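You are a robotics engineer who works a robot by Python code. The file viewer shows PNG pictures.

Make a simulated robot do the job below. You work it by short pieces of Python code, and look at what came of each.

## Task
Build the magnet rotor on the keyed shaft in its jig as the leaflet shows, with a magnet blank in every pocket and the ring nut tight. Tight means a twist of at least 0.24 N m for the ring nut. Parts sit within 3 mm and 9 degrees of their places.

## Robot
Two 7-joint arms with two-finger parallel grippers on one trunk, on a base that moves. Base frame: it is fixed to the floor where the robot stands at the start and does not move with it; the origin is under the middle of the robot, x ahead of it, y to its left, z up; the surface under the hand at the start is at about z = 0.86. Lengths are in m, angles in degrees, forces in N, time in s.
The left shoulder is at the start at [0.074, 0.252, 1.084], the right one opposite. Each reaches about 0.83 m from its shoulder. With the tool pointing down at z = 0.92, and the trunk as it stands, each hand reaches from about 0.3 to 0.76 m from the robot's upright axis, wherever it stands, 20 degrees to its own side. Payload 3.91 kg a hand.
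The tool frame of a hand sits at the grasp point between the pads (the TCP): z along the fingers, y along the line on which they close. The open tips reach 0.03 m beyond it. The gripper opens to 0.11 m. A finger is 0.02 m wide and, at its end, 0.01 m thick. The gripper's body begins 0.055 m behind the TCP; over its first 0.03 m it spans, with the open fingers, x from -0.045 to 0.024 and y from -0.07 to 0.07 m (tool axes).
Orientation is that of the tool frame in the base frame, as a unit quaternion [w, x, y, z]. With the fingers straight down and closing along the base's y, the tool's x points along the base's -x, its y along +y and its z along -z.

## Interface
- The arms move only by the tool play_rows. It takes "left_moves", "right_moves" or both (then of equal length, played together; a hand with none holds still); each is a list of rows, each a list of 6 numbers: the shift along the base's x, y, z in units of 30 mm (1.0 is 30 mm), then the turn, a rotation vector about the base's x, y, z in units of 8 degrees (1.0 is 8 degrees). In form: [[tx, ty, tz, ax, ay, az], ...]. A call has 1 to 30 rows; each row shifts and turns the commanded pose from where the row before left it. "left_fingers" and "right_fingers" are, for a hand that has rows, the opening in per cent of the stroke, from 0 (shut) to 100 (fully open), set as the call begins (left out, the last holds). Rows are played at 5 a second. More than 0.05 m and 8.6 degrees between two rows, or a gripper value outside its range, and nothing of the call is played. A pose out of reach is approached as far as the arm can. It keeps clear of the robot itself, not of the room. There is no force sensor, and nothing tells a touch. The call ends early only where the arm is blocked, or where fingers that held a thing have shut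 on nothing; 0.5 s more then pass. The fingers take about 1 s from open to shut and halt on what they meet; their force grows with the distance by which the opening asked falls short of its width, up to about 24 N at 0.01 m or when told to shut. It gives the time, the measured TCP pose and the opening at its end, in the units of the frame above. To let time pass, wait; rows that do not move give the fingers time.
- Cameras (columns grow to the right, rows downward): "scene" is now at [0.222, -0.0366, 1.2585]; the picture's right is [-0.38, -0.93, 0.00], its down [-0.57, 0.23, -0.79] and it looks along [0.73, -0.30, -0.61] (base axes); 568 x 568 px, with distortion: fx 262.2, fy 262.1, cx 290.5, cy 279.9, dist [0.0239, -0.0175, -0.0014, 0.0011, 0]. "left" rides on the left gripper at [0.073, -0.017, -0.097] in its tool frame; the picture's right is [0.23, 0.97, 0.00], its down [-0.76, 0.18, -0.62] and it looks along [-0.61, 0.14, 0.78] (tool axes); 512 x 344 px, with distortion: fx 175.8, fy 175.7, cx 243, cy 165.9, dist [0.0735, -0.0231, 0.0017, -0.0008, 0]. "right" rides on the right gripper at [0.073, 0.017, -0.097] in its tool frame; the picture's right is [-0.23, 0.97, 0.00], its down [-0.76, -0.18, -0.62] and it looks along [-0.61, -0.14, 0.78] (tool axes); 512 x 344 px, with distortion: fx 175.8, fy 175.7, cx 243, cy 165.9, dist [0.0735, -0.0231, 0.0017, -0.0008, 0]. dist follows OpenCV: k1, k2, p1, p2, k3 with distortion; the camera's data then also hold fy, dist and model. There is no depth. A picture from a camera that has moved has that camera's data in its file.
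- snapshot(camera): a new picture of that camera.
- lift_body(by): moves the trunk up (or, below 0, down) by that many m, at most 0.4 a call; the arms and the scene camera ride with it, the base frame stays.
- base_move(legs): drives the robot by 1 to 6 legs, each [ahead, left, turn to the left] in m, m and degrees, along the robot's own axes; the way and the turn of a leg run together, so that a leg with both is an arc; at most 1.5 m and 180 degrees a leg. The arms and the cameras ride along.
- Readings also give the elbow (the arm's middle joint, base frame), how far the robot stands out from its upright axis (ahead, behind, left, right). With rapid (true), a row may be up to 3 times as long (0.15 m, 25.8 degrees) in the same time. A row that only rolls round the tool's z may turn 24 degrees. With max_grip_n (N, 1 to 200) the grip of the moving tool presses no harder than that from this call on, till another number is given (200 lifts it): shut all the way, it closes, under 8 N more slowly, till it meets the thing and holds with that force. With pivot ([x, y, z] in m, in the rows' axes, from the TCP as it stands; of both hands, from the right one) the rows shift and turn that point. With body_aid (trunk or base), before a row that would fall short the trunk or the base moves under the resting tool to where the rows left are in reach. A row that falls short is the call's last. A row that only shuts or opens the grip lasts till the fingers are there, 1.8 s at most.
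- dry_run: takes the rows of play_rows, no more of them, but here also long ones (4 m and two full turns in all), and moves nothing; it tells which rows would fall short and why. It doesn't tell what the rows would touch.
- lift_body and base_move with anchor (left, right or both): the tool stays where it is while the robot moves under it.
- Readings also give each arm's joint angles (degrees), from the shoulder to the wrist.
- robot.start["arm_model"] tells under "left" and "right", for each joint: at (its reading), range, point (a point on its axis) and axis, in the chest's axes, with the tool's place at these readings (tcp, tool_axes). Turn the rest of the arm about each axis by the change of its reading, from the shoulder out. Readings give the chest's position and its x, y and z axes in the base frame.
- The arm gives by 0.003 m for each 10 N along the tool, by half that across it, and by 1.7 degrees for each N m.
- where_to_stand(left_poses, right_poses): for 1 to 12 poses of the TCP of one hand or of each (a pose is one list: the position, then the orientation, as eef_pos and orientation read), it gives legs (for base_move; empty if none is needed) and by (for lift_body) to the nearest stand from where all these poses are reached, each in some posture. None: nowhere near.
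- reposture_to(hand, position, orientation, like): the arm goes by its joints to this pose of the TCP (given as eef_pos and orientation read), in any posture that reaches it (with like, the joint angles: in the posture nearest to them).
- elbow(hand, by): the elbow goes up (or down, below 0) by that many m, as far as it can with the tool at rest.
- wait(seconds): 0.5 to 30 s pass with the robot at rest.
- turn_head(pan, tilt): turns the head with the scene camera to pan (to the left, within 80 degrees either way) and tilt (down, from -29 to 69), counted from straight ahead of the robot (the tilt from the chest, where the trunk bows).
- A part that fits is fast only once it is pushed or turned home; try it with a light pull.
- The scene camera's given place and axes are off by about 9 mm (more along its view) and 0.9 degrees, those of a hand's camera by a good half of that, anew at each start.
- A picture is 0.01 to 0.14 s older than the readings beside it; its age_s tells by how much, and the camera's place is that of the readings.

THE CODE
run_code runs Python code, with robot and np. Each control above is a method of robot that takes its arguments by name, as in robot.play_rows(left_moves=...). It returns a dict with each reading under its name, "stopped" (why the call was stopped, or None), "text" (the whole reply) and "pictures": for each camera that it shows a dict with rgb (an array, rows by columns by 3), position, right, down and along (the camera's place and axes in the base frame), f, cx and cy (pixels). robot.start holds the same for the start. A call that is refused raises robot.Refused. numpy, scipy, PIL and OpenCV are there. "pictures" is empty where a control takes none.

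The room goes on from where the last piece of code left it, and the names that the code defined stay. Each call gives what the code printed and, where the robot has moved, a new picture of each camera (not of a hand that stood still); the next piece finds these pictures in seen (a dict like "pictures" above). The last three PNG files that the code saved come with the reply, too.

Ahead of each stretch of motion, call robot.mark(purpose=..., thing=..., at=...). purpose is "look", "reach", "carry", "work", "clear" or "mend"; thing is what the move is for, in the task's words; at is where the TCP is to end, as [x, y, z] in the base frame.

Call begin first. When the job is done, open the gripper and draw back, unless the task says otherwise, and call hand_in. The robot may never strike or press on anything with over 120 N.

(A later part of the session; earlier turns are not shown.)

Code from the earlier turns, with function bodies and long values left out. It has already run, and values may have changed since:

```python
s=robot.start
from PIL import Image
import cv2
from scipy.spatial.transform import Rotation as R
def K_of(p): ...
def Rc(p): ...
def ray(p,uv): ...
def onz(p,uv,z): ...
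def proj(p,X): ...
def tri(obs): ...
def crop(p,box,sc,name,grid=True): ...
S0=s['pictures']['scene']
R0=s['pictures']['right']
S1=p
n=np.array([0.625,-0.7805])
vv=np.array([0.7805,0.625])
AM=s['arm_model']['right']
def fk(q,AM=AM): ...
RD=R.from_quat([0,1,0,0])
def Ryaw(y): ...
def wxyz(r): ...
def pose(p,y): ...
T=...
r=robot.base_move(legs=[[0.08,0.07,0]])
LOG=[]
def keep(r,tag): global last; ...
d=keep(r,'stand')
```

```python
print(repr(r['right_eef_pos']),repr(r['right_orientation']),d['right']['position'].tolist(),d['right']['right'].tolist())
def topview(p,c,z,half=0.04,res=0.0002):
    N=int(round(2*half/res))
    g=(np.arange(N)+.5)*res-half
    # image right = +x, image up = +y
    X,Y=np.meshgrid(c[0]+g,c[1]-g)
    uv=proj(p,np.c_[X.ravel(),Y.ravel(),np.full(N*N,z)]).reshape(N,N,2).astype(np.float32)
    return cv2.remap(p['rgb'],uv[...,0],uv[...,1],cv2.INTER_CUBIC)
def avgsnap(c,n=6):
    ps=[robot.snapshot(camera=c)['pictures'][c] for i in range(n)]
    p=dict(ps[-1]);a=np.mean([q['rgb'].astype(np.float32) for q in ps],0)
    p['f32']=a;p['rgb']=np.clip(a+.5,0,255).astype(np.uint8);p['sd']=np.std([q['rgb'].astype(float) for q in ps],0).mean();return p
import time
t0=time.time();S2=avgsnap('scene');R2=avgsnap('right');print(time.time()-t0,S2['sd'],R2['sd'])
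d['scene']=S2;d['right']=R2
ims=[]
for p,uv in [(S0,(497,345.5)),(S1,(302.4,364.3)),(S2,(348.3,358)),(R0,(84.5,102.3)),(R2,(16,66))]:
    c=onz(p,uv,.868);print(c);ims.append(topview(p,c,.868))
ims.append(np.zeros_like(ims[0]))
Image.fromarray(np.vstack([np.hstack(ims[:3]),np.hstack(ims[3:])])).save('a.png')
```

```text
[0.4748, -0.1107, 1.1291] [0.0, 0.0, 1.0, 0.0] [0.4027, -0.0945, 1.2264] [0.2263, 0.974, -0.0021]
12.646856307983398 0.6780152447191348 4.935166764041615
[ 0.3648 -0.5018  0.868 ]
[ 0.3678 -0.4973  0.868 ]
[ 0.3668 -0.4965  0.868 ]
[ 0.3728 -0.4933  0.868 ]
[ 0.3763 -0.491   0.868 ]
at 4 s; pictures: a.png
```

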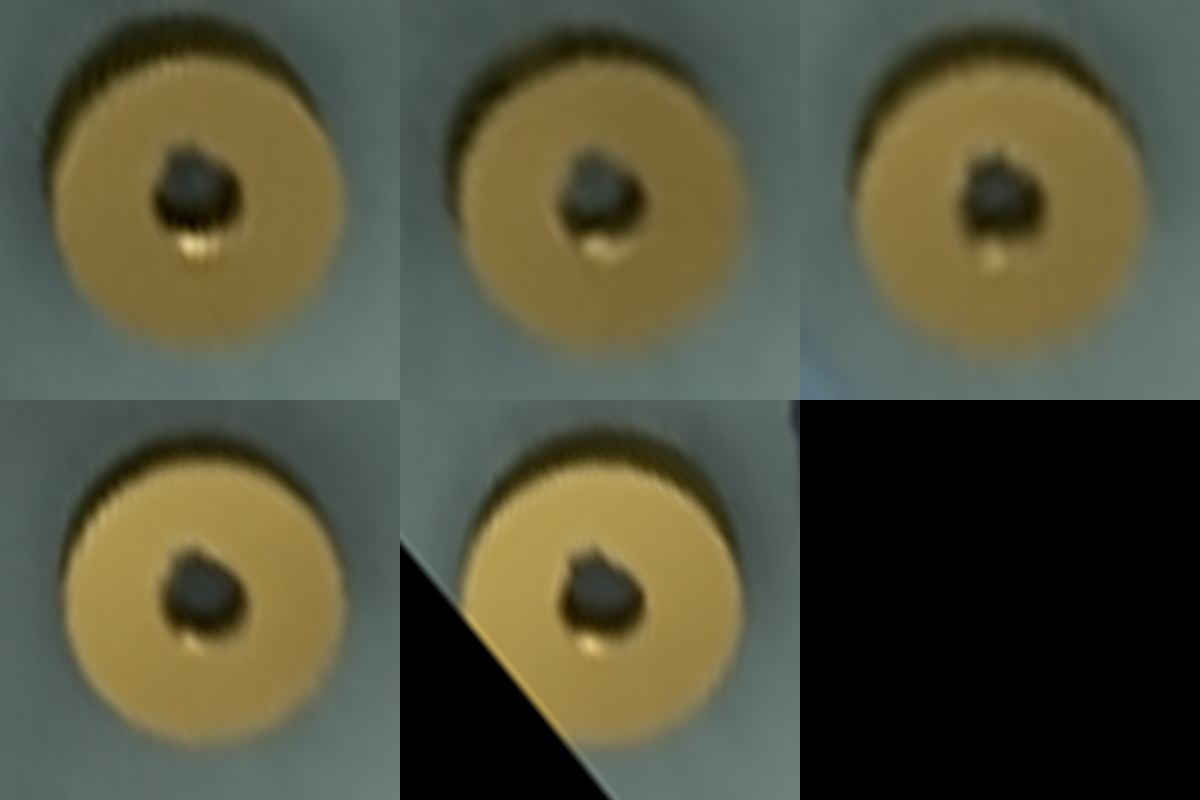

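```python
CAM_T=np.array([0.073,0.017,-0.097])
def Rtool_read(d): 
    q=d['q'];return R.from_quat([q[1],q[2],q[3],q[0]])
cmd={'p':np.array(last['right_eef_pos']),'R':Ryaw(0)}
from scipy.interpolate import PchipInterpolator
def plan(p1,R1,via=(),v=0.16,w=32,nmin=2,p0=None,R0_=None,rot_span=(0,1)):
    p0=cmd['p'] if p0 is None else p0; Ra=cmd['R'] if R0_ is None else R0_
    W=np.array([p0,*via,p1],float)
    for _ in range(4):   # round the corners
        if len(W)<3: break
        N=[W[0]]
        for i in range(1,len(W)-1):
            for j in (i-1,i+1):
                e=W[j]-W[i];L=np.linalg.norm(e);N.append(W[i]+e*min(.25,0.03/max(L,1e-9)))
        W=np.array(N+[W[-1]])
    sl=np.r_[0,np.cumsum(np.linalg.norm(np.diff(W,axis=0),axis=1))];L=sl[-1]
    rv=(R1*Ra.inv()).as_rotvec(degrees=True)
    n=int(max(nmin,np.ceil(1.25*L/v*5),np.ceil(1.25*np.linalg.norm(rv)/(rot_span[1]-rot_span[0])/w*5)))
    tt=np.linspace(0,1,201);vel=np.clip(np.minimum(tt,1-tt)/0.2,0,1);ss=np.r_[0,np.cumsum((vel[1:]+vel[:-1])/2)];ss/=ss[-1]
    f=np.interp(np.linspace(0,1,n+1),tt,ss)
    P=np.array([np.interp(f*L,sl,W[:,k]) for k in range(3)]).T if L>1e-9 else np.tile(p0,(n+1,1))
    fr=np.clip((f-rot_span[0])/(rot_span[1]-rot_span[0]),0,1)
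    rows=np.c_[np.diff(P,axis=0)/.03,np.outer(np.diff(fr),rv)/8]
    return rows.tolist()
def go(p1,yaw=None,via=(),fingers=None,tag='',dry=False,grip=None,**kw):
    R1=cmd['R'] if yaw is None else (yaw if isinstance(yaw,R) else Ryaw(yaw))
    rows=plan(np.array(p1,float),R1,via,**kw)
    a={'right_moves':rows}
    if dry: return robot.dry_run(**a)['text']
    if fingers is not None:a['right_fingers']=fingers
    if grip is not None:a['max_grip_n']=grip
    r=robot.play_rows(**a)
    cmd['p']=np.array(p1,float);cmd['R']=R1
    d=keep(r,tag);d['cmd']=cmd['p'].copy();d['cmdR']=R1
    print(tag,len(rows),'rows t',r['t'],'pos',d['pos'],'err mm',np.round((d['pos']-cmd['p'])*1e3,1),'q',d['q'],'gap',d['gap'],'j',d['j'],'stopped',r['stopped'])
    if r['stopped'] or np.linalg.norm(d['pos']-cmd['p'])>.006: print(r['text'])
    return d
print(go([0.409,-0.348,1.065],-51,dry=True))
robot.mark(purpose="reach",thing="the lower end disc",at=[0.37,-0.495,0.893])
d=go([0.409,-0.348,1.065],-51,fingers=78,tag='overjig0')
print(last['text']);print({k:v for k,v in d['right'].items() if k!='rgb'})
crop(d['right'],(150,20,330,200),6,'a.png');crop(d['scene'],(0,220,260,440),4.5,'b.png')
```

```text
every row is in reach
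overjig0 10 rows t 6.4 pos [ 0.4106 -0.3472  1.0655] err mm [1.6 0.8 0.5] q [-0.001  0.431  0.903  0.003] gap 0.0861 j [167.6, 86.8, -103.0, 125.1, -66.9, 115.2, -85.6] stopped None
t: 6.4
left_eef_pos: [0.4303, 0.1789, 1.1263]
left_orientation: [0.0, 0.0, 1.0, 0.0]
left_finger_gap: 0.11
left_joint angles: [141.7, 30.5, -67.8, 116.8, 122.5, -109.1, 95.5]
left_elbow: [0.4324, 0.4684, 1.1949]
right_eef_pos: [0.4106, -0.3472, 1.0655]
right_orientation: [-0.001, 0.431, 0.903, 0.003]
right_finger_gap: 0.0861
right_joint angles: [167.6, 86.8, -103.0, 125.1, -66.9, 115.2, -85.6]
right_elbow: [0.1931, -0.514, 1.1139]
right joints allow a turn about the tool's z of: [250.0, -80.0]
trunk travel left (down, up): [-0.348, 0.167]
robot x, y, heading: [0.0847, 0.0663, 0.1]
stands out: [0.428, 0.307, 0.468, 0.651]
chest position: [0.1375, 0.0674, 1.0938]
chest axes: [[0.858, 0.0, -0.5137], [0.0, 1.0, -0.0001], [0.5137, 0.0001, 0.858]]
head pan, tilt: [-62.0, 25.0]
{'position': array([ 0.3778, -0.2793,  1.1642]), 'right': array([0.9   , 0.436 , 0.0031]), 'down': array([ 0.3398, -0.7059,  0.6214]), 'along': array([ 0.2731, -0.5582, -0.7835]), 'f': 175.8, 'cx': 243.0, 'cy': 165.9, 'fy': 175.7, 'dist': array([ 0.0735, -0.0231,  0.0017, -0.0008,  0.    ]), 'model': 'radial', 'age_s': 0.034}
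at 6 s; pictures: scene, right, a.png, b.png
```

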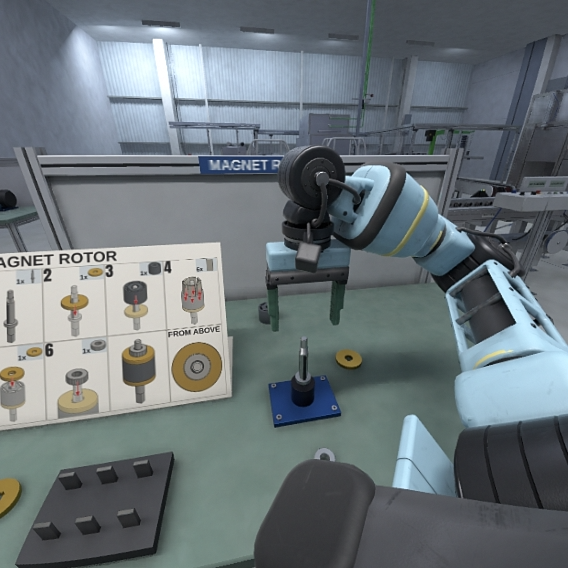

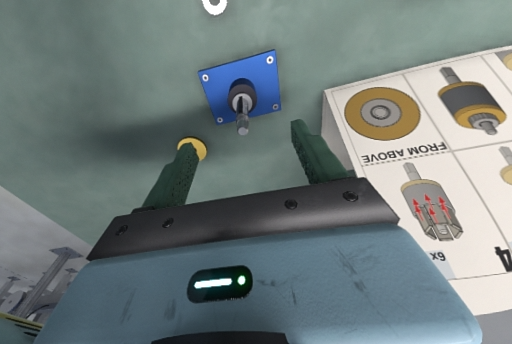

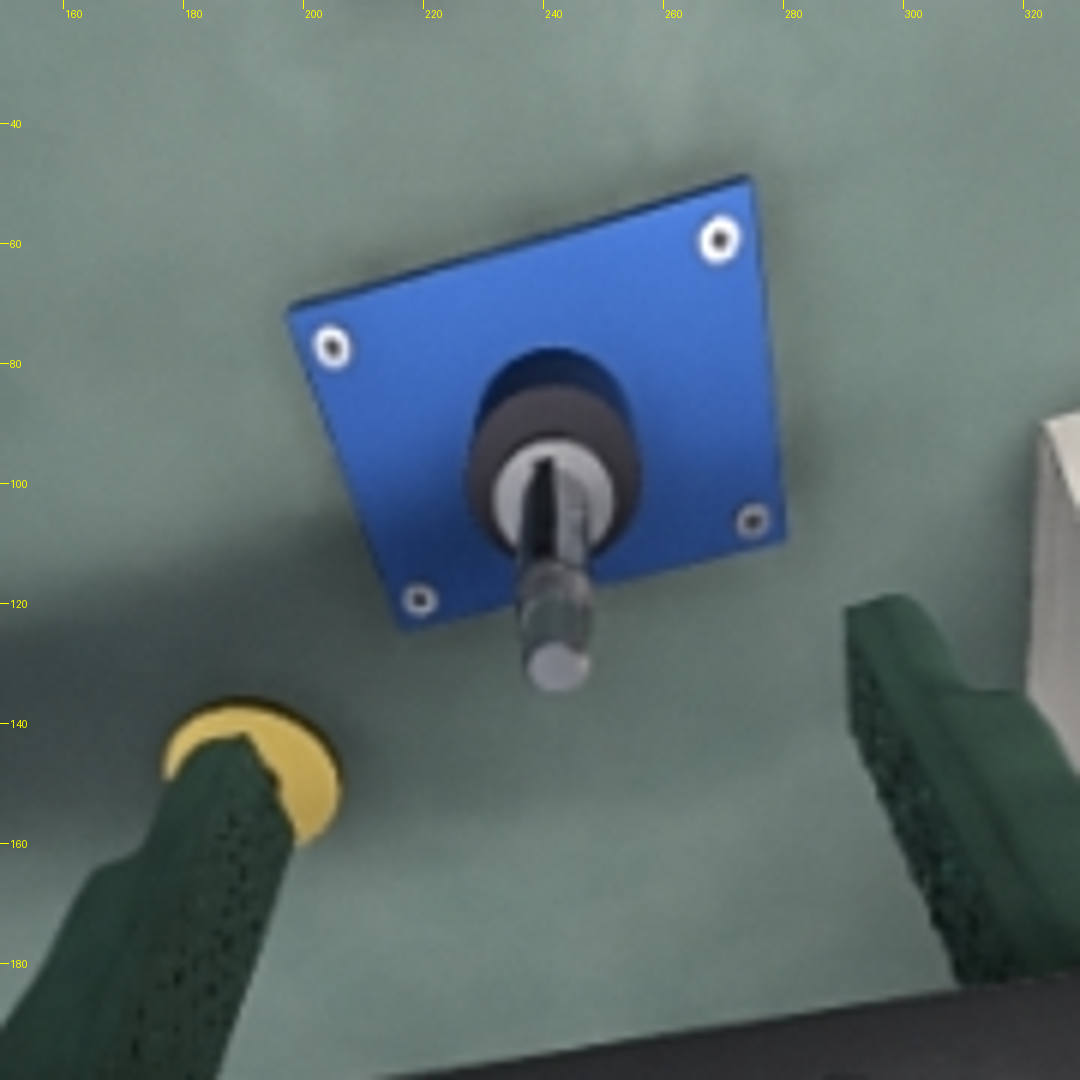

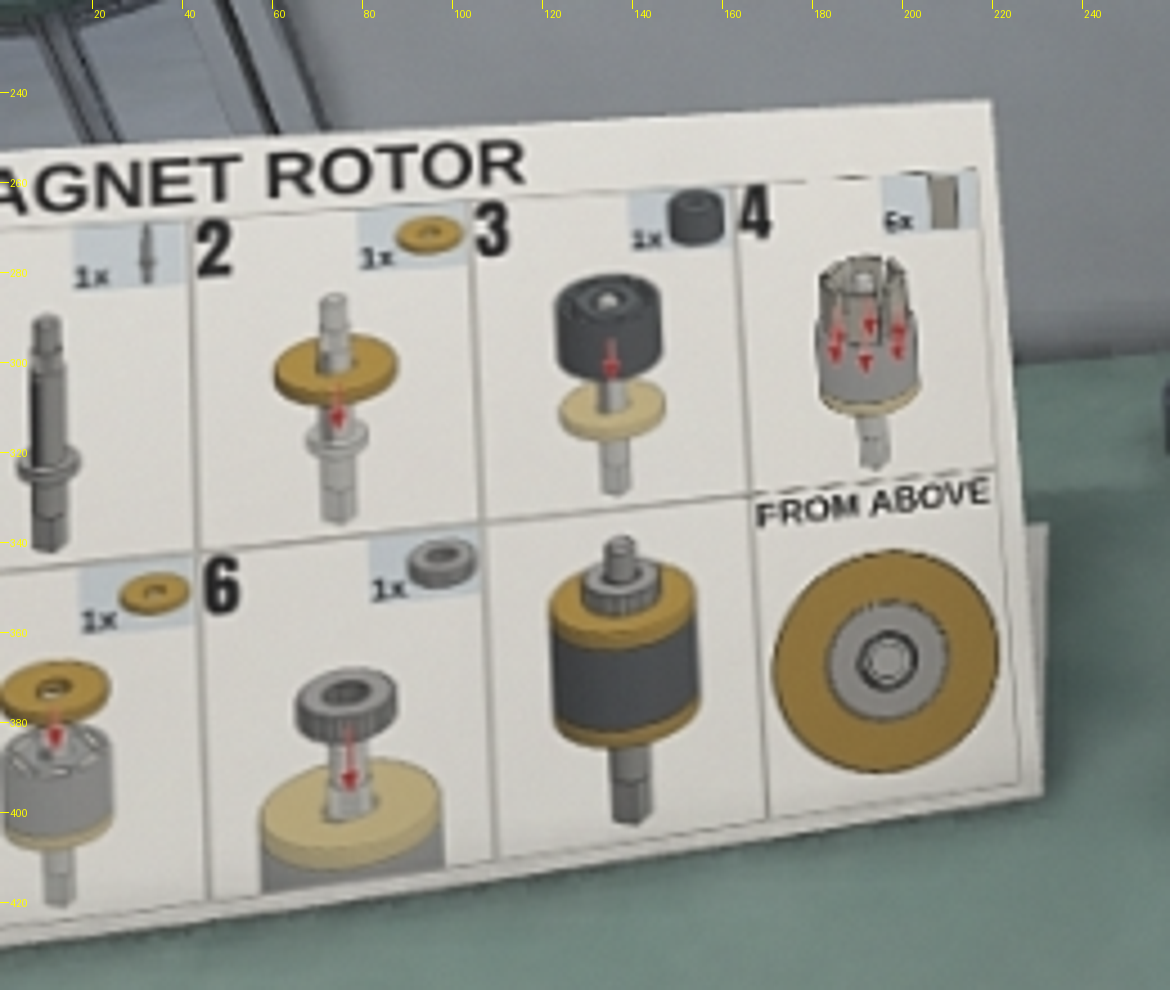

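```python
d=go([0.372,-0.494,0.945],-65,via=[[0.385,-0.445,1.05]],tag='overR')
print({k:v for k,v in d['right'].items() if k!='rgb'})
crop(d['right'],(150,40,330,220),6,'a.png');crop(d['scene'],(260,280,400,440),6,'b.png')
```

```text
overR 9 rows t 6.6 pos [ 0.4105 -0.3472  1.0655] err mm [ 38.5 146.8 120.5] q [0.    0.431 0.903 0.002] gap 0.0861 j [167.6, 86.8, -103.0, 125.1, -66.9, 115.3, -85.5] stopped None
t: 6.6
left_eef_pos: [0.4302, 0.1788, 1.1263]
left_orientation: [0.0, 0.0, 1.0, 0.0]
left_finger_gap: 0.11
left_joint angles: [141.7, 30.5, -67.8, 116.8, 122.5, -109.1, 95.5]
left_elbow: [0.4324, 0.4684, 1.1949]
right_eef_pos: [0.4105, -0.3472, 1.0655]
right_orientation: [0.0, 0.431, 0.903, 0.002]
right_finger_gap: 0.0861
right_joint angles: [167.6, 86.8, -103.0, 125.1, -66.9, 115.3, -85.5]
right_elbow: [0.1931, -0.514, 1.1139]
right hand out of reach, approached as far as the arm can: row 1 (row 1: joint 1, 6 at its end (1 is at the shoulder); short by 0.009 m and 1.0 degrees)
right joints allow a turn about the tool's z of: [250.0, -80.0]
trunk travel left (down, up): [-0.348, 0.167]
robot x, y, heading: [0.0847, 0.0663, 0.1]
stands out: [0.428, 0.307, 0.468, 0.651]
chest position: [0.1376, 0.0672, 1.0937]
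chest axes: [[0.858, 0.0, -0.5136], [0.0, 1.0, 0.0], [0.5136, 0.0, 0.858]]
head pan, tilt: [-62.0, 25.0]
{'position': array([ 0.3776, -0.2793,  1.1641]), 'right': array([0.8998, 0.4363, 0.0029]), 'down': array([ 0.3401, -0.7055,  0.6218]), 'along': array([ 0.2734, -0.5584, -0.7832]), 'f': 175.8, 'cx': 243.0, 'cy': 165.9, 'fy': 175.7, 'dist': array([ 0.0735, -0.0231,  0.0017, -0.0008,  0.    ]), 'model': 'radial', 'age_s': 0.031}
at 7 s; pictures: scene, a.png, b.png
```

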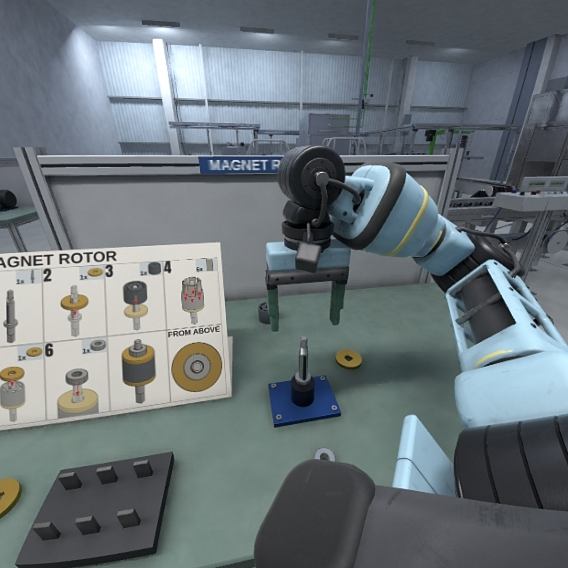

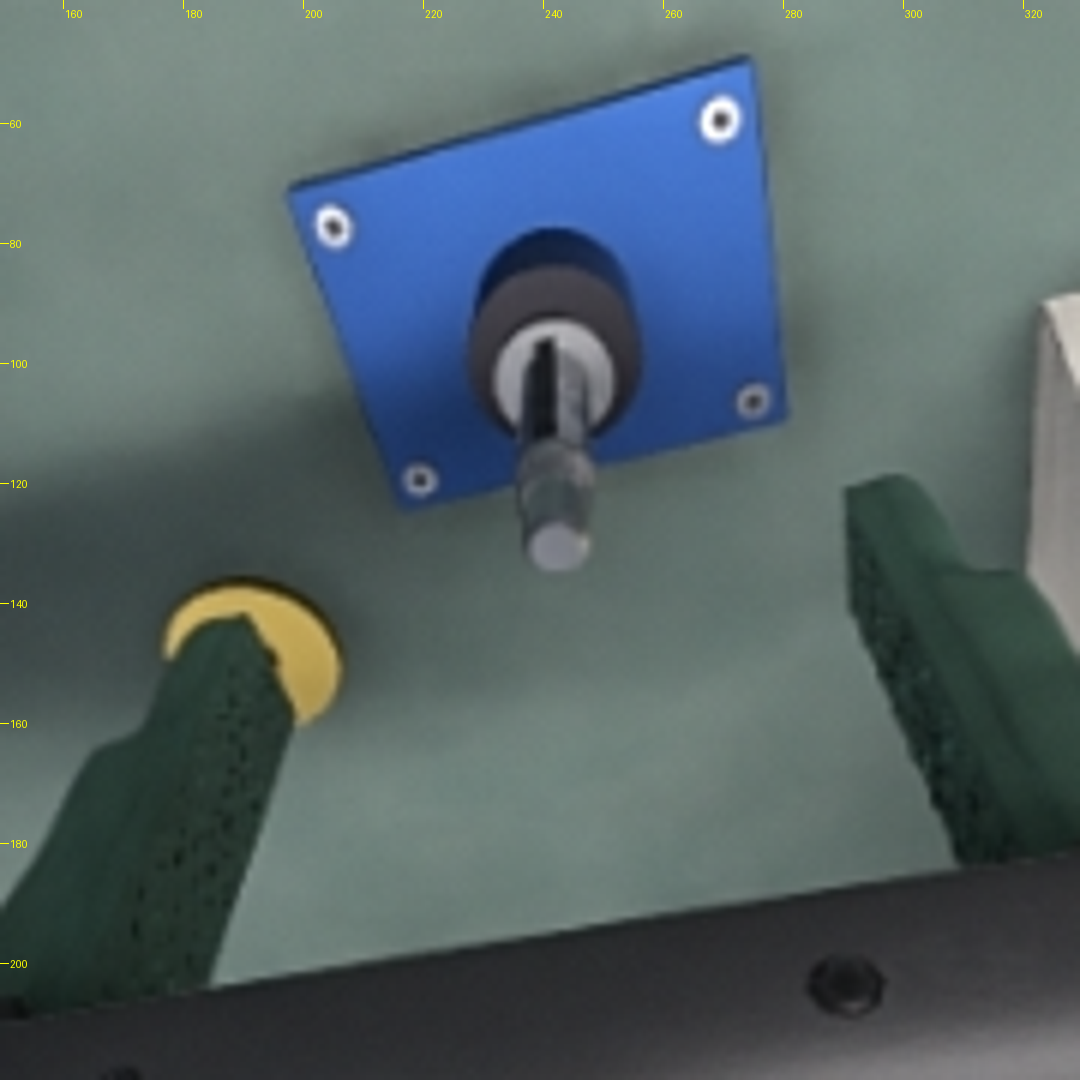

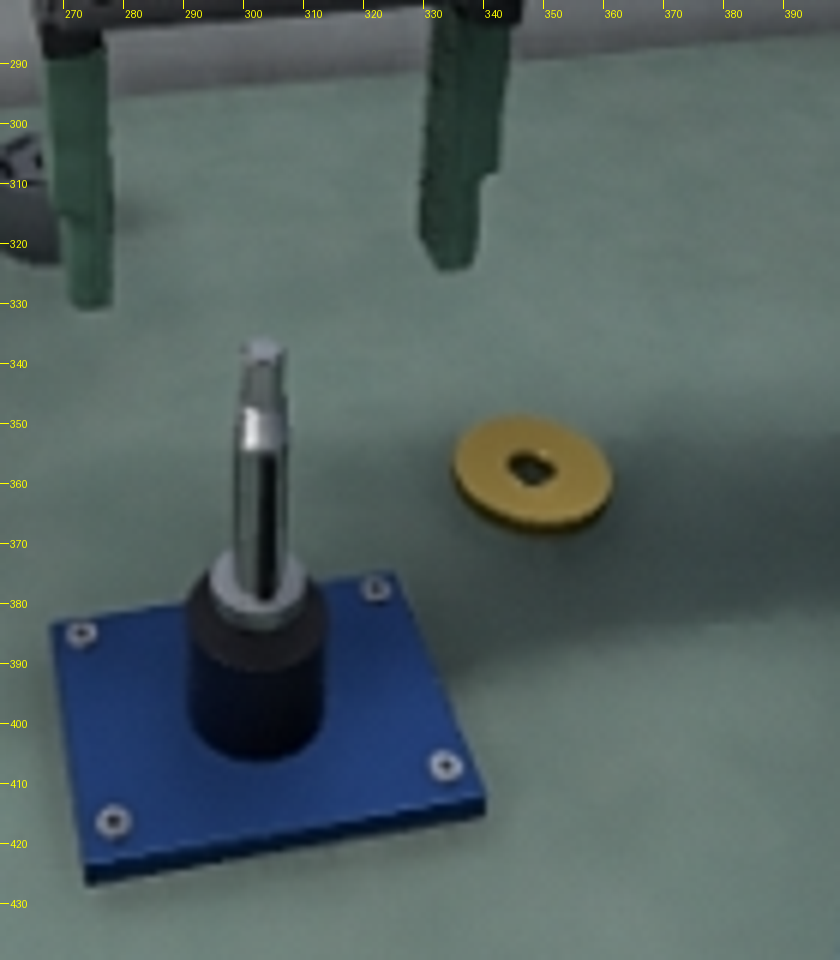

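```python
cmd['p']=np.array([0.409,-0.348,1.065]);cmd['R']=Ryaw(-51)
from scipy.optimize import least_squares, minimize
lo=np.array(AM['range'])[:,0];hi=np.array(AM['range'])[:,1]
def chest(r): return np.array(r['chest position']),np.array(r['chest axes']).T
def best_margin(p,Rt,cp,cR,q0=None):
    pc=cR.T@(np.array(p)-cp);Rt_=cR.T@Rt.as_matrix()
    def eq(x):
        t,Rm,_=fk(x[:7]);return np.r_[(t-pc)*100,R.from_matrix(Rm@Rt_.T).as_rotvec()*20]
    best=None
    for q in ([q0] if q0 is not None else [[150,70,-90,120,-65,110,-85],[100,50,-50,70,-60,90,-85]]):
        o=minimize(lambda x:-x[7]*.1,np.r_[q,0],constraints=[{'type':'eq','fun':eq},{'type':'ineq','fun':lambda x:np.r_[x[:6]-lo[:6],hi[:6]-x[:6]]-x[7]}],method='SLSQP',options={'maxiter':200})
        if np.abs(eq(o.x)).max()<.02 and (best is None or o.x[7]>best[7]):best=o.x
    if best is None:return None
    return np.round(best,0),np.round(cp+cR@fk(best[:7])[2][3],2)
cp,cR=chest(last)
print(cp+cR@fk(last['right_joint angles'])[0])
TT={'jig1.07':([.41,-.349,1.07],-51),'jig1.04':([.41,-.349,1.04],-51),'jig1.0':([.41,-.349,1.0],-51),'jig.95':([.41,-.349,.95],-51),'ringR':([.372,-.494,.893],-65),'core':([.62,-.56,.91],-51),'tray':([.56,-.07,.92],-51),'trayup':([.5,-.15,1.04],-51),'ringL':([.706,0,.893],0),'nut':([.335,-.265,.893],-51)}
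for dz,dx,dp in [(0,0,0),(.08,0,0),(.08,0,-8),(.08,-.04,-8)]:
    print('---',dz,dx,dp)
    for k,(p,y) in TT.items(): print(k,best_margin(p,Ryaw(y),cp+[dx,0,dz],R.from_euler('y',dp,degrees=True).as_matrix()@cR))
print(robot.where_to_stand(right_poses=[pose(p,y) for k,(p,y) in TT.items() if k!='nut'])['text'])
print(robot.where_to_stand(right_poses=[pose(p,y) for k,(p,y) in TT.items() if k!='core'])['text'])
print(robot.where_to_stand(right_poses=[pose(p,y) for k,(p,y) in TT.items()])['text'])
```

```text
[ 0.4097 -0.3483  1.0661]
--- 0 0 0
jig1.07 (array([ 154.,   83.,  -96.,  160., -122.,  127.,  -74.,  -16.]), array([ 0.22, -0.51,  1.12]))
jig1.04 (array([ 147.,   84., -100.,  162., -130.,  125.,  -72.,  -18.]), array([ 0.21, -0.51,  1.11]))
jig1.0 (array([ 138.,   85., -105.,  163., -142.,  123.,  -68.,  -19.]), array([ 0.21, -0.51,  1.09]))
jig.95 (array([ 128.,   84., -114.,  162., -158.,  121.,  -63.,  -18.]), array([ 0.22, -0.51,  1.08]))
ringR (array([  59.,  111.,  -68.,  148., -168.,   90.,  -48.,   -4.]), array([ 0.12, -0.51,  1.17]))
core (array([ 151.,   80., -139.,  104., -156.,   66.,  -79.,    8.]), array([ 0.24, -0.51,  1.1 ]))
tray (array([ 150.,   -1., -131.,  115., -101.,   99.,  -21.,   16.]), array([ 0.45, -0.16,  1.23]))
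trayup (array([ 165.,   21., -120.,  136.,  -96.,  110.,  -28.,    5.]), array([ 0.4 , -0.28,  1.29]))
ringL (array([ 141.,   12., -133.,  105., -150.,   65.,  -55.,   14.]), array([ 0.47, -0.23,  1.18]))
nut (array([  67.,   51.,  -89.,  167., -207.,  158.,  -76.,  -43.]), array([ 0.29, -0.42,  0.89]))
--- 0.08 0 0
jig1.07 (array([ 136.,   85., -107.,  163., -146.,  123.,  -67.,  -19.]), array([ 0.21, -0.51,  1.17]))
jig1.04 (array([ 129.,   84., -112.,  163., -155.,  122.,  -64.,  -19.]), array([ 0.22, -0.51,  1.16]))
jig1.0 (array([ 122.,   82., -118.,  160., -166.,  120.,  -59.,  -16.]), array([ 0.23, -0.51,  1.15]))
jig.95 (array([ 144.,   67., -158.,  155., -166.,  115.,  -36.,  -11.]), array([ 0.29, -0.49,  1.19]))
ringR (array([ 193.,  182., -140.,  139., -199.,   69., -151.,  -35.]), array([ 0.07, -0.19,  0.84]))
core (array([ 142.,   72., -146.,   98., -163.,   61.,  -62.,    1.]), array([ 0.27, -0.5 ,  1.18]))
tray (array([ 136.,   -2., -134.,  110., -110.,  102.,  -17.,   13.]), array([ 0.48, -0.15,  1.23]))
trayup (array([ 155.,   15., -128.,  137., -103.,  108.,  -17.,    7.]), array([ 0.44, -0.25,  1.33]))
ringL (array([ 133.,    6., -140.,   99., -157.,   65.,  -46.,    7.]), array([ 0.49, -0.2 ,  1.21]))
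nut (array([  74.,   54., -111.,  154., -195.,  146.,  -47.,  -31.]), array([ 0.3 , -0.44,  0.99]))
--- 0.08 0 -8
jig1.07 (array([ 131.,   85., -111.,  164., -146.,  123.,  -66.,  -20.]), array([ 0.21, -0.51,  1.17]))
jig1.04 (array([ 124.,   84., -116.,  163., -156.,  121.,  -63.,  -19.]), array([ 0.22, -0.51,  1.17]))
jig1.0 (array([ 147.,   75., -155.,  160., -161.,  117.,  -48.,  -16.]), array([ 0.25, -0.5 ,  1.2 ]))
jig.95 (array([ 145.,   28., -181.,  155., -150.,  100.,    5.,  -34.]), array([ 0.42, -0.34,  1.3 ]))
ringR (array([ 184.,  182., -140.,  139., -199.,   68., -150.,  -35.]), array([ 0.07, -0.19,  0.84]))
core (array([ 133.,   72., -146.,   98., -163.,   61.,  -61.,    1.]), array([ 0.28, -0.5 ,  1.18]))
tray (array([ 128.,   -2., -134.,  110., -110.,  102.,  -16.,   13.]), array([ 0.48, -0.15,  1.23]))
trayup (array([ 146.,   15., -128.,  137., -104.,  108.,  -16.,    7.]), array([ 0.44, -0.25,  1.33]))
ringL (array([ 125.,    6., -140.,   99., -157.,   65.,  -46.,    7.]), array([ 0.49, -0.2 ,  1.21]))
nut (array([  66.,   53., -112.,  154., -195.,  146.,  -46.,  -31.]), array([ 0.3 , -0.44,  1.  ]))
--- 0.08 -0.04 -8
jig1.07 (array([ 131.,   80., -111.,  156., -146.,  119.,  -67.,  -12.]), array([ 0.2 , -0.51,  1.18]))
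jig1.04 (array([ 125.,   80., -115.,  156., -153.,  118.,  -64.,  -12.]), array([ 0.2 , -0.51,  1.17]))
jig1.0 (array([ 117.,   78., -118.,  154., -161.,  116.,  -59.,  -10.]), array([ 0.21, -0.5 ,  1.16]))
jig.95 (array([ 135.,   65., -152.,  149., -162.,  111.,  -38.,   -5.]), array([ 0.27, -0.48,  1.2 ]))
ringR (array([ -33.,  142.,  -20.,  134., -159.,   80.,    5.,    5.]), array([ 0.34, -0.4 ,  1.28]))
core (array([ 128.,   65., -142.,   90., -159.,   58.,  -61.,    5.]), array([ 0.27, -0.48,  1.18]))
tray (array([ 126.,    0., -133.,  103., -114.,  101.,  -24.,   14.]), array([ 0.44, -0.16,  1.22]))
trayup (array([ 149.,   14., -133.,  130., -106.,  101.,  -22.,   14.]), array([ 0.39, -0.24,  1.34]))
ringL (array([ 123.,    6., -139.,   90., -156.,   59.,  -50.,    8.]), array([ 0.45, -0.2 ,  1.2 ]))
nut (array([  68.,   55., -104.,  151., -189.,  140.,  -50.,  -25.]), array([ 0.26, -0.44,  1.01]))
legs: [[0.075, 0.0, 0.0]]
by: -0.1
legs: [[0.075, 0.075, 0.0]]
by: -0.2
legs: [[0.075, 0.075, 0.0]]
by: -0.2
at 7 s; pictures: scene
```

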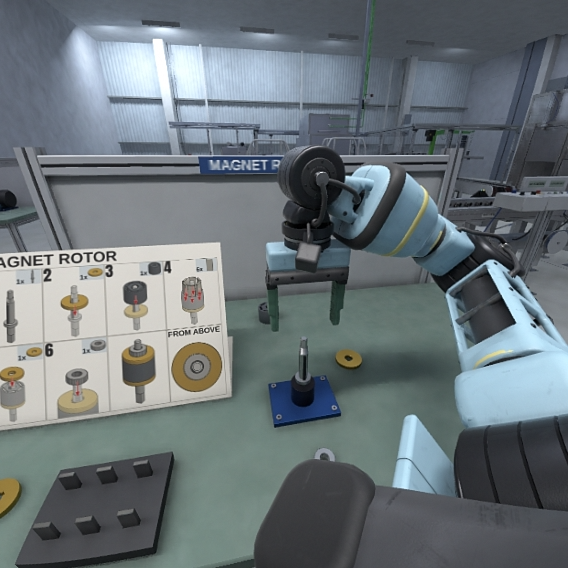

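```python
AX=np.array(AM['axis']);AX/=np.linalg.norm(AX,axis=1)[:,None];PT=np.array(AM['point']);AT=np.array(AM['at'])
def fk(q):
    Rm=np.eye(3);t=np.zeros(3);P=[]
    Rs=R.from_rotvec(AX*np.radians(np.array(q)-AT)[:,None]).as_matrix()
    for i in range(7):
        P.append(Rm@PT[i]+t);t=t+Rm@(PT[i]-Rs[i]@PT[i]);Rm=Rm@Rs[i]
    return Rm@np.array(AM['tcp'])+t,Rm@np.array(AM['tool_axes']).T,P
for dz,dx,dp in [(0,0,0),(.08,0,0),(.08,0,-8),(.08,-.04,-8)]:
    print('---',dz,dx,dp)
    for k,(p,y) in TT.items(): print(k,best_margin(p,Ryaw(y),cp+[dx,0,dz],R.from_euler('y',dp,degrees=True).as_matrix()@cR))
```

```text
--- 0 0 0
jig1.07 (array([ 171.,   86., -106.,  125.,  -67.,  116.,  -86.,   -1.]), array([ 0.19, -0.52,  1.12]))
jig1.04 (array([ 168.,   89., -107.,  128.,  -70.,  113.,  -87.,    2.]), array([ 0.18, -0.52,  1.1 ]))
jig1.0 (array([ 72.,  96., -21., 131., -74., 102., -89.,  13.]), array([ 0.16, -0.52,  1.12]))
jig.95 (array([141.,  95., -97., 133., -82., 100., -89.,  11.]), array([ 0.16, -0.52,  1.08]))
ringR (array([ 121.,  111.,  -90.,  119.,  -90.,   90., -107.,   25.]), array([ 0.06, -0.51,  1.08]))
core (array([ 138.,   63., -117.,   54.,  -77.,   85., -141.,   30.]), array([ 0.33, -0.47,  1.12]))
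tray (array([ 136.,   35., -104.,  109.,  -80.,   81.,  -57.,   34.]), array([ 0.44, -0.35,  1.15]))
trayup (array([150.,  51., -97., 119., -67.,  95., -61.,  20.]), array([ 0.36, -0.42,  1.19]))
ringL (array([ 128.,   10., -104.,   61.,  -77.,   82., -130.,   33.]), array([ 0.49, -0.21,  1.12]))
nut (array([ 135.,   94., -103.,  155.,  -90.,   91.,  -68.,  -11.]), array([ 0.16, -0.52,  1.08]))
--- 0.08 0 0
jig1.07 (array([ 88.,  94., -39., 131., -76., 102., -89.,  13.]), array([ 0.16, -0.52,  1.19]))
jig1.04 (array([142.,  94., -96., 133., -81., 102., -89.,  11.]), array([ 0.16, -0.52,  1.16]))
jig1.0 (array([ 137.,   95., -100.,  134.,  -87.,   96.,  -90.,   10.]), array([ 0.15, -0.52,  1.16]))
jig.95 (array([ 130.,   96., -104.,  134.,  -94.,   87.,  -90.,   10.]), array([ 0.15, -0.52,  1.16]))
ringR (array([ 135.,  111., -114.,  117., -100.,   82., -107.,   27.]), array([ 0.07, -0.51,  1.13]))
core (array([ 123.,   63., -109.,   52.,  -78.,   77., -141.,   38.]), array([ 0.33, -0.47,  1.16]))
tray (array([ 130.,   33., -111.,  108.,  -87.,   72.,  -56.,   36.]), array([ 0.45, -0.34,  1.2 ]))
trayup (array([140.,  52., -99., 124., -77.,  88., -58.,  20.]), array([ 0.37, -0.43,  1.23]))
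ringL (array([ 115.,   10.,  -94.,   59.,  -92.,   82., -130.,   33.]), array([ 0.49, -0.21,  1.13]))
nut (array([ 126.,   92., -119.,  152., -111.,   79.,  -66.,   -8.]), array([ 0.17, -0.52,  1.15]))
--- 0.08 0 -8
jig1.07 (array([ 90.,  94., -48., 132., -76., 103., -89.,  12.]), array([ 0.16, -0.52,  1.18]))
jig1.04 (array([ 138.,   95., -100.,  133.,  -81.,  102.,  -89.,   11.]), array([ 0.16, -0.52,  1.16]))
jig1.0 (array([ 133.,   96., -104.,  135.,  -87.,   96.,  -90.,    9.]), array([ 0.15, -0.52,  1.16]))
jig.95 (array([ 127.,   96., -108.,  135.,  -94.,   88.,  -90.,    9.]), array([ 0.15, -0.52,  1.16]))
ringR (array([ 135.,  113., -120.,  117., -102.,   86., -108.,   27.]), array([ 0.06, -0.5 ,  1.11]))
core (array([ 115.,   63., -109.,   53.,  -79.,   77., -141.,   38.]), array([ 0.33, -0.47,  1.16]))
tray (array([ 122.,   33., -111.,  108.,  -87.,   72.,  -55.,   36.]), array([ 0.45, -0.34,  1.2 ]))
trayup (array([ 135.,   52., -103.,  125.,  -77.,   86.,  -59.,   19.]), array([ 0.37, -0.43,  1.24]))
ringL (array([ 107.,   10.,  -94.,   59.,  -93.,   82., -130.,   33.]), array([ 0.49, -0.21,  1.13]))
nut (array([ 130.,   92., -131.,  152., -112.,   79.,  -67.,   -8.]), array([ 0.17, -0.52,  1.15]))
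--- 0.08 -0.04 -8
jig1.07 (array([ 157.,   86., -117.,  125.,  -78.,  102.,  -90.,   13.]), array([ 0.16, -0.52,  1.19]))
jig1.04 (array([ 153.,   88., -119.,  126.,  -82.,   98.,  -90.,   17.]), array([ 0.16, -0.52,  1.18]))
jig1.0 (array([ 131.,   89., -103.,  128.,  -87.,   93.,  -90.,   16.]), array([ 0.15, -0.52,  1.17]))
jig.95 (array([ 125.,   89., -107.,  127.,  -93.,   86.,  -90.,   17.]), array([ 0.15, -0.52,  1.16]))
ringR (array([ 125.,  103., -115.,  112.,  -97.,   79., -105.,   32.]), array([ 0.07, -0.51,  1.14]))
core (array([ 114.,   51., -117.,   32.,  -67.,   77., -150.,   30.]), array([ 0.35, -0.42,  1.16]))
tray (array([ 119.,   31., -107.,   99.,  -87.,   75.,  -62.,   40.]), array([ 0.42, -0.33,  1.19]))
trayup (array([ 134.,   49., -105.,  116.,  -77.,   86.,  -64.,   28.]), array([ 0.34, -0.42,  1.25]))
ringL (array([ 105.,    1.,  -90.,   39.,  -95.,   84., -142.,   24.]), array([ 0.45, -0.16,  1.12]))
nut (array([ 120.,   86., -118.,  146., -108.,   78.,  -67.,   -2.]), array([ 0.17, -0.51,  1.16]))
at 7 s; pictures: none, as the robot has not moved
```

```python
robot.mark(purpose="reach",thing="the lower end disc (trunk up for joint room)",at=[0.409,-0.348,1.065])
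r=robot.lift_body(by=0.06,anchor='right');print(r['text'])
d=keep(r,'lifted')
cp,cR=chest(last)
for k,(p,y) in TT.items(): print(k,best_margin(p,Ryaw(y),cp,cR))
print(go([0.372,-0.494,0.945],-65,via=[[0.385,-0.445,1.05]],dry=True))
```

```text
t: 8.3
left_eef_pos: [0.4295, 0.1792, 1.1865]
left_orientation: [-0.001, 0.0, 1.0, -0.001]
left_finger_gap: 0.11
left_joint angles: [131.6, 28.6, -62.7, 115.1, 119.4, -113.7, 96.2]
left_elbow: [0.4342, 0.4549, 1.2383]
right_eef_pos: [0.4088, -0.3487, 1.0653]
right_orientation: [-0.001, 0.43, 0.903, 0.001]
right_finger_gap: 0.0861
right_joint angles: [158.7, 89.9, -109.9, 128.7, -75.1, 107.4, -87.8]
right_elbow: [0.1716, -0.515, 1.1547]
trunk travel left (down, up): [-0.408, 0.107]
robot x, y, heading: [0.0847, 0.0663, 0.1]
stands out: [0.429, 0.288, 0.461, 0.652]
chest position: [0.1262, 0.0675, 1.1536]
chest axes: [[0.8979, 0.0, -0.4401], [0.0, 1.0, 0.0], [0.4401, 0.0, 0.8979]]
head pan, tilt: [-62.0, 25.0]
jig1.07 (array([145.,  90., -95., 128., -75., 108., -88.,   7.]), array([ 0.17, -0.52,  1.16]))
jig1.04 (array([ 78.,  93., -35., 130., -78., 101., -89.,  14.]), array([ 0.16, -0.52,  1.16]))
jig1.0 (array([ 137.,   93., -100.,  132.,  -84.,   98.,  -90.,   12.]), array([ 0.16, -0.52,  1.14]))
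jig.95 (array([ 130.,   94., -104.,  133.,  -91.,   90.,  -90.,   11.]), array([ 0.15, -0.52,  1.14]))
ringR (array([ 136.,  110., -115.,  116.,  -99.,   87., -107.,   28.]), array([ 0.06, -0.51,  1.1 ]))
core (array([ 121.,   61., -111.,   49.,  -77.,   79., -143.,   36.]), array([ 0.33, -0.46,  1.15]))
tray (array([ 127.,   33., -109.,  106.,  -85.,   75.,  -58.,   38.]), array([ 0.44, -0.34,  1.19]))
trayup (array([ 138.,   51., -100.,  121.,  -75.,   89.,  -60.,   23.]), array([ 0.36, -0.43,  1.23]))
ringL (array([ 112.,    8.,  -94.,   55.,  -91.,   84., -133.,   31.]), array([ 0.48, -0.2 ,  1.12]))
nut (array([ 126.,   91., -118.,  152., -106.,   82.,  -67.,   -8.]), array([ 0.17, -0.52,  1.13]))
every row is in reach
at 8 s; pictures: scene, left
```

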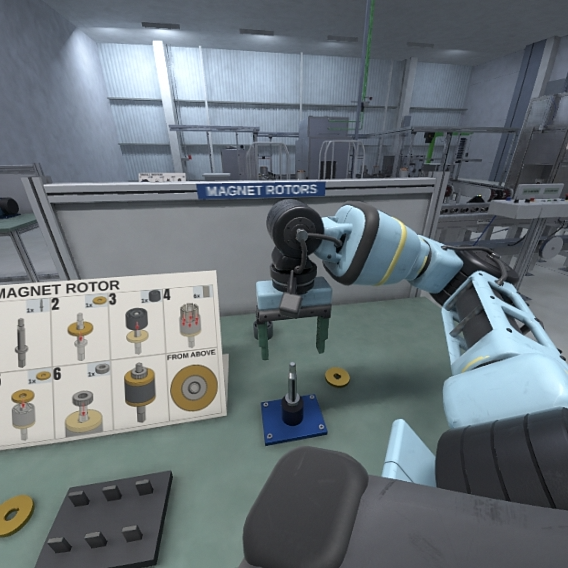

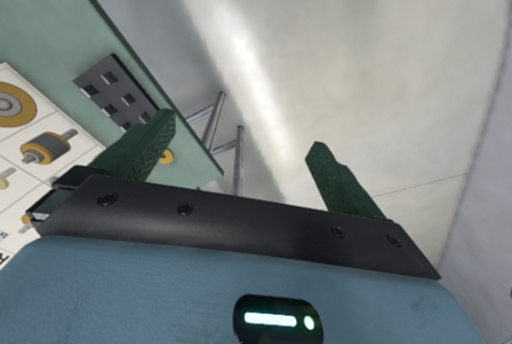

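```python
_go=go
def go(p1,yaw=None,**kw):
    k2={k:v for k,v in kw.items() if k!='dry'}
    t=_go(p1,yaw,dry=True,**k2)
    if kw.get('dry'): return t
    if 'every row is in reach' not in t: raise RuntimeError(t)
    return _go(p1,yaw,**k2)
robot.mark(purpose="reach",thing="the lower end disc",at=[0.372,-0.494,0.893])
d=go([0.372,-0.494,0.945],-65,via=[[0.385,-0.445,1.05]],tag='overR')
print({k:v for k,v in d['right'].items() if k!='rgb'})
crop(d['right'],(150,40,330,220),6,'a.png');crop(d['scene'],(250,300,390,460),6,'b.png')
```

```text
overR 9 rows t 10.5 pos [ 0.3713 -0.4924  0.9447] err mm [-0.7  1.6 -0.3] q [0.003 0.537 0.843 0.   ] gap 0.0861 j [133.2, 109.7, -104.1, 117.5, -94.2, 94.4, -106.7] stopped None
{'position': array([ 0.3572, -0.4209,  1.0426]), 'right': array([0.9787, 0.2053, 0.0041]), 'down': array([ 0.1582, -0.7665,  0.6225]), 'along': array([ 0.131 , -0.6086, -0.7826]), 'f': 175.8, 'cx': 243.0, 'cy': 165.9, 'fy': 175.7, 'dist': array([ 0.0735, -0.0231,  0.0017, -0.0008,  0.    ]), 'model': 'radial', 'age_s': 0.05}
at 11 s; pictures: scene, right, a.png, b.png
```

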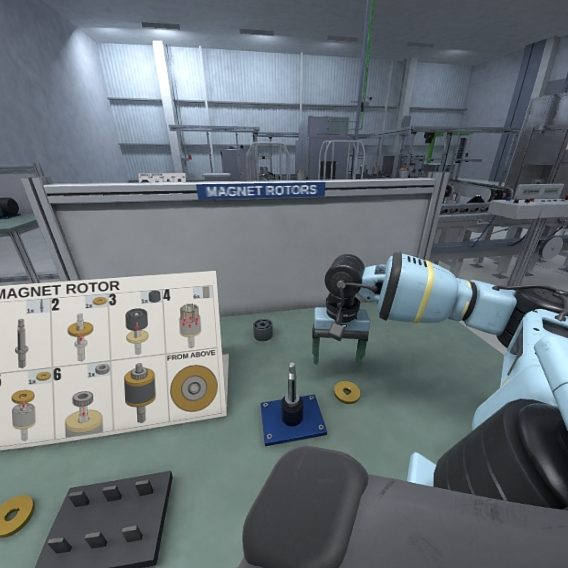

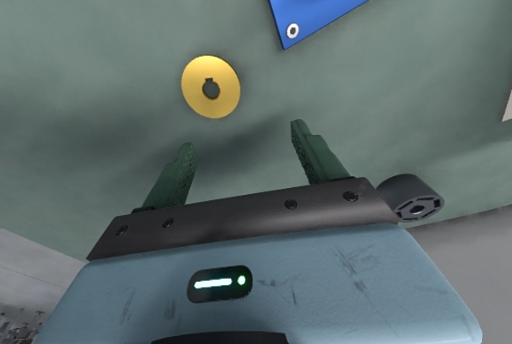

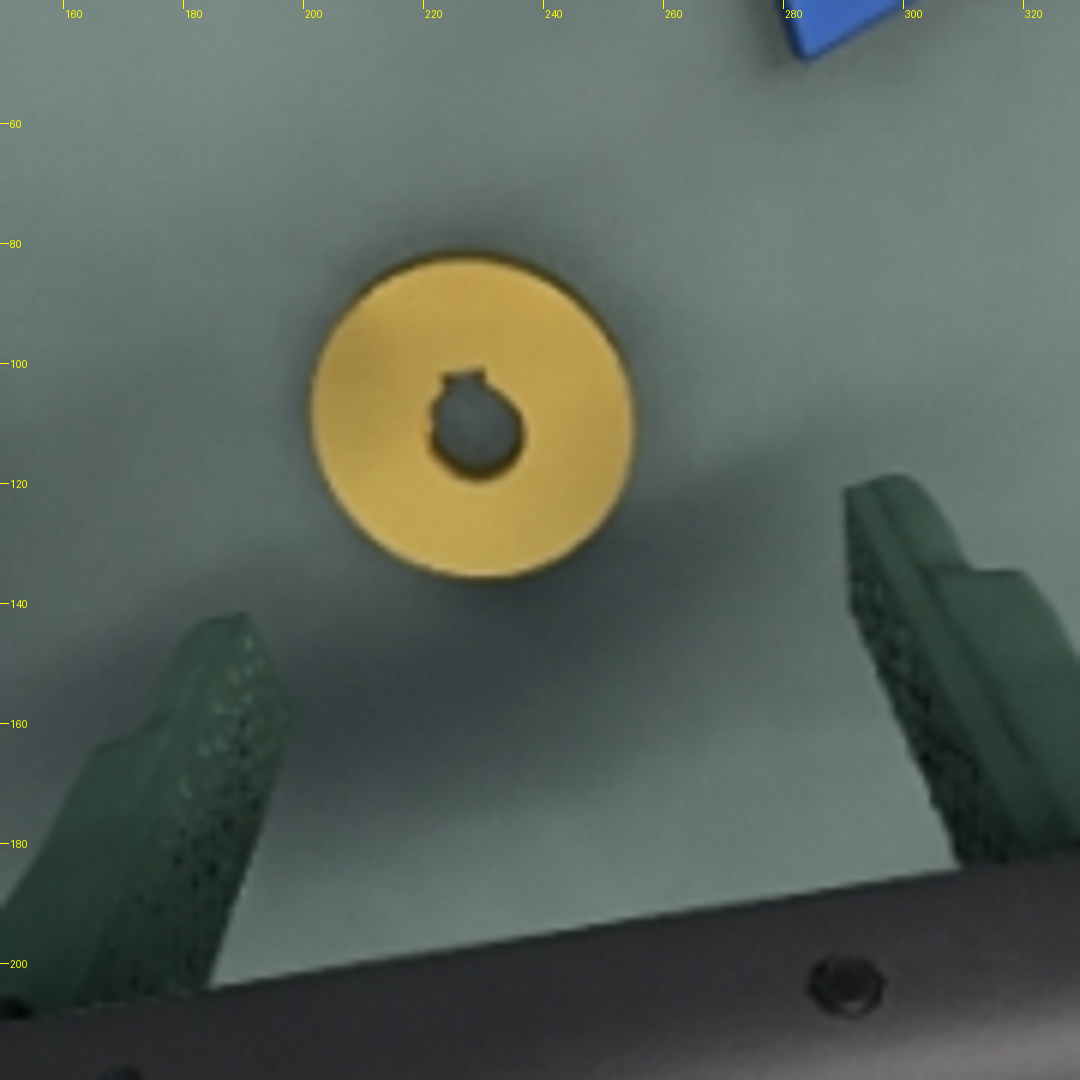

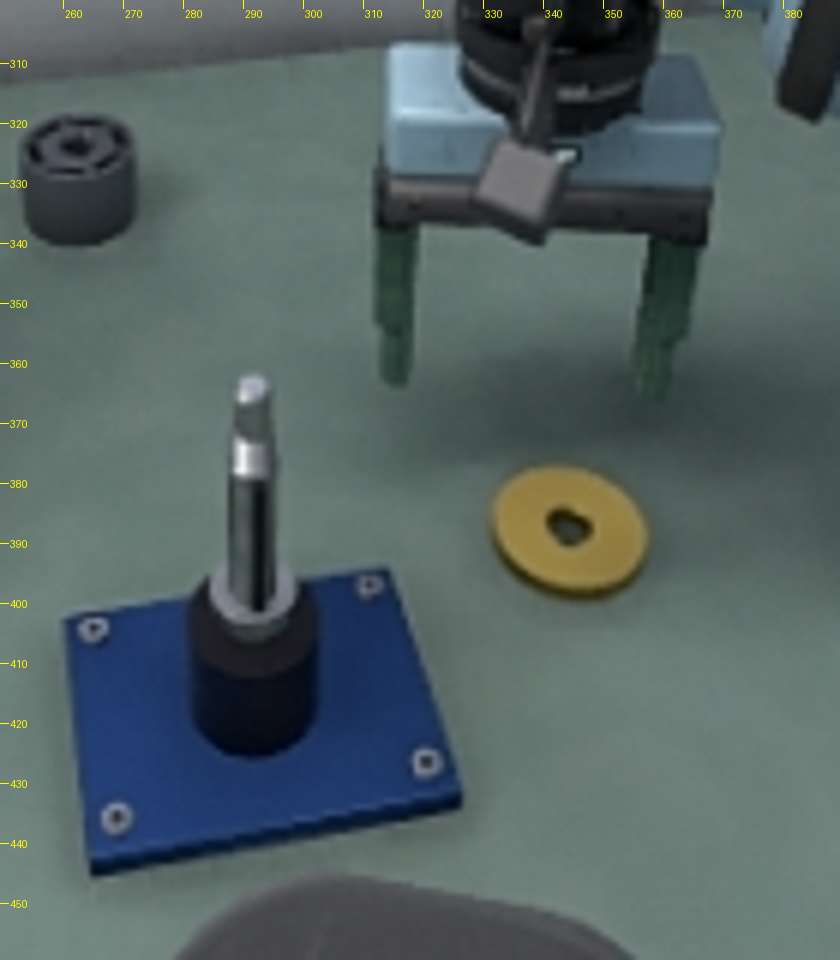

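```python
def yellow(rgb):
    a=rgb.astype(float);return (a[...,0]+a[...,1])/2-a[...,2]
def ycent(p,box):
    x0,y0,x1,y1=box;m=(yellow(p['rgb'])[y0:y1,x0:x1]>35).astype(np.uint8)
    cs,_=cv2.findContours(m,cv2.RETR_EXTERNAL,cv2.CHAIN_APPROX_NONE);c=max(cs,key=len);M=cv2.moments(c)
    return np.array([M['m10']/M['m00']+x0,M['m01']/M['m00']+y0])
print(onz(d['right'],ycent(d['right'],(100,0,330,200)),.867))
print(onz(seen['right'],ycent(seen['right'],(100,0,330,200)),.867))
for i in range(3):
    rr=robot.snapshot(camera='right');p=rr['pictures']['right'];print({k:v for k,v in rr.items() if k!='pictures'},p['position'],onz(p,ycent(p,(100,0,330,200)),.867))
    time.sleep(.3)
ps=robot.snapshot(camera='scene')['pictures']['scene']
dif=np.abs(ps['rgb'].astype(int)-LOG[-2]['scene']['rgb']).astype(np.uint8)
Image.fromarray(np.clip(dif.astype(int)*4,0,255).astype(np.uint8)).resize((1136,1136)).save('b.png')
crop(p,(150,10,330,190),6,'a.png')
```

```text
[ 0.3571 -0.4885  0.867 ]
[ 0.3375 -0.4711  0.867 ]
{'stopped': None, 'text': 'taken', 'taken': ''} [ 0.3572 -0.4212  1.0426] [ 0.3291 -0.4633  0.867 ]
{'stopped': None, 'text': 'taken', 'taken': ''} [ 0.3572 -0.4212  1.0426] [ 0.3291 -0.4633  0.867 ]
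{'stopped': None, 'text': 'taken', 'taken': ''} [ 0.3572 -0.4212  1.0426] [ 0.3292 -0.4633  0.867 ]
at 11 s; pictures: b.png, a.png
```

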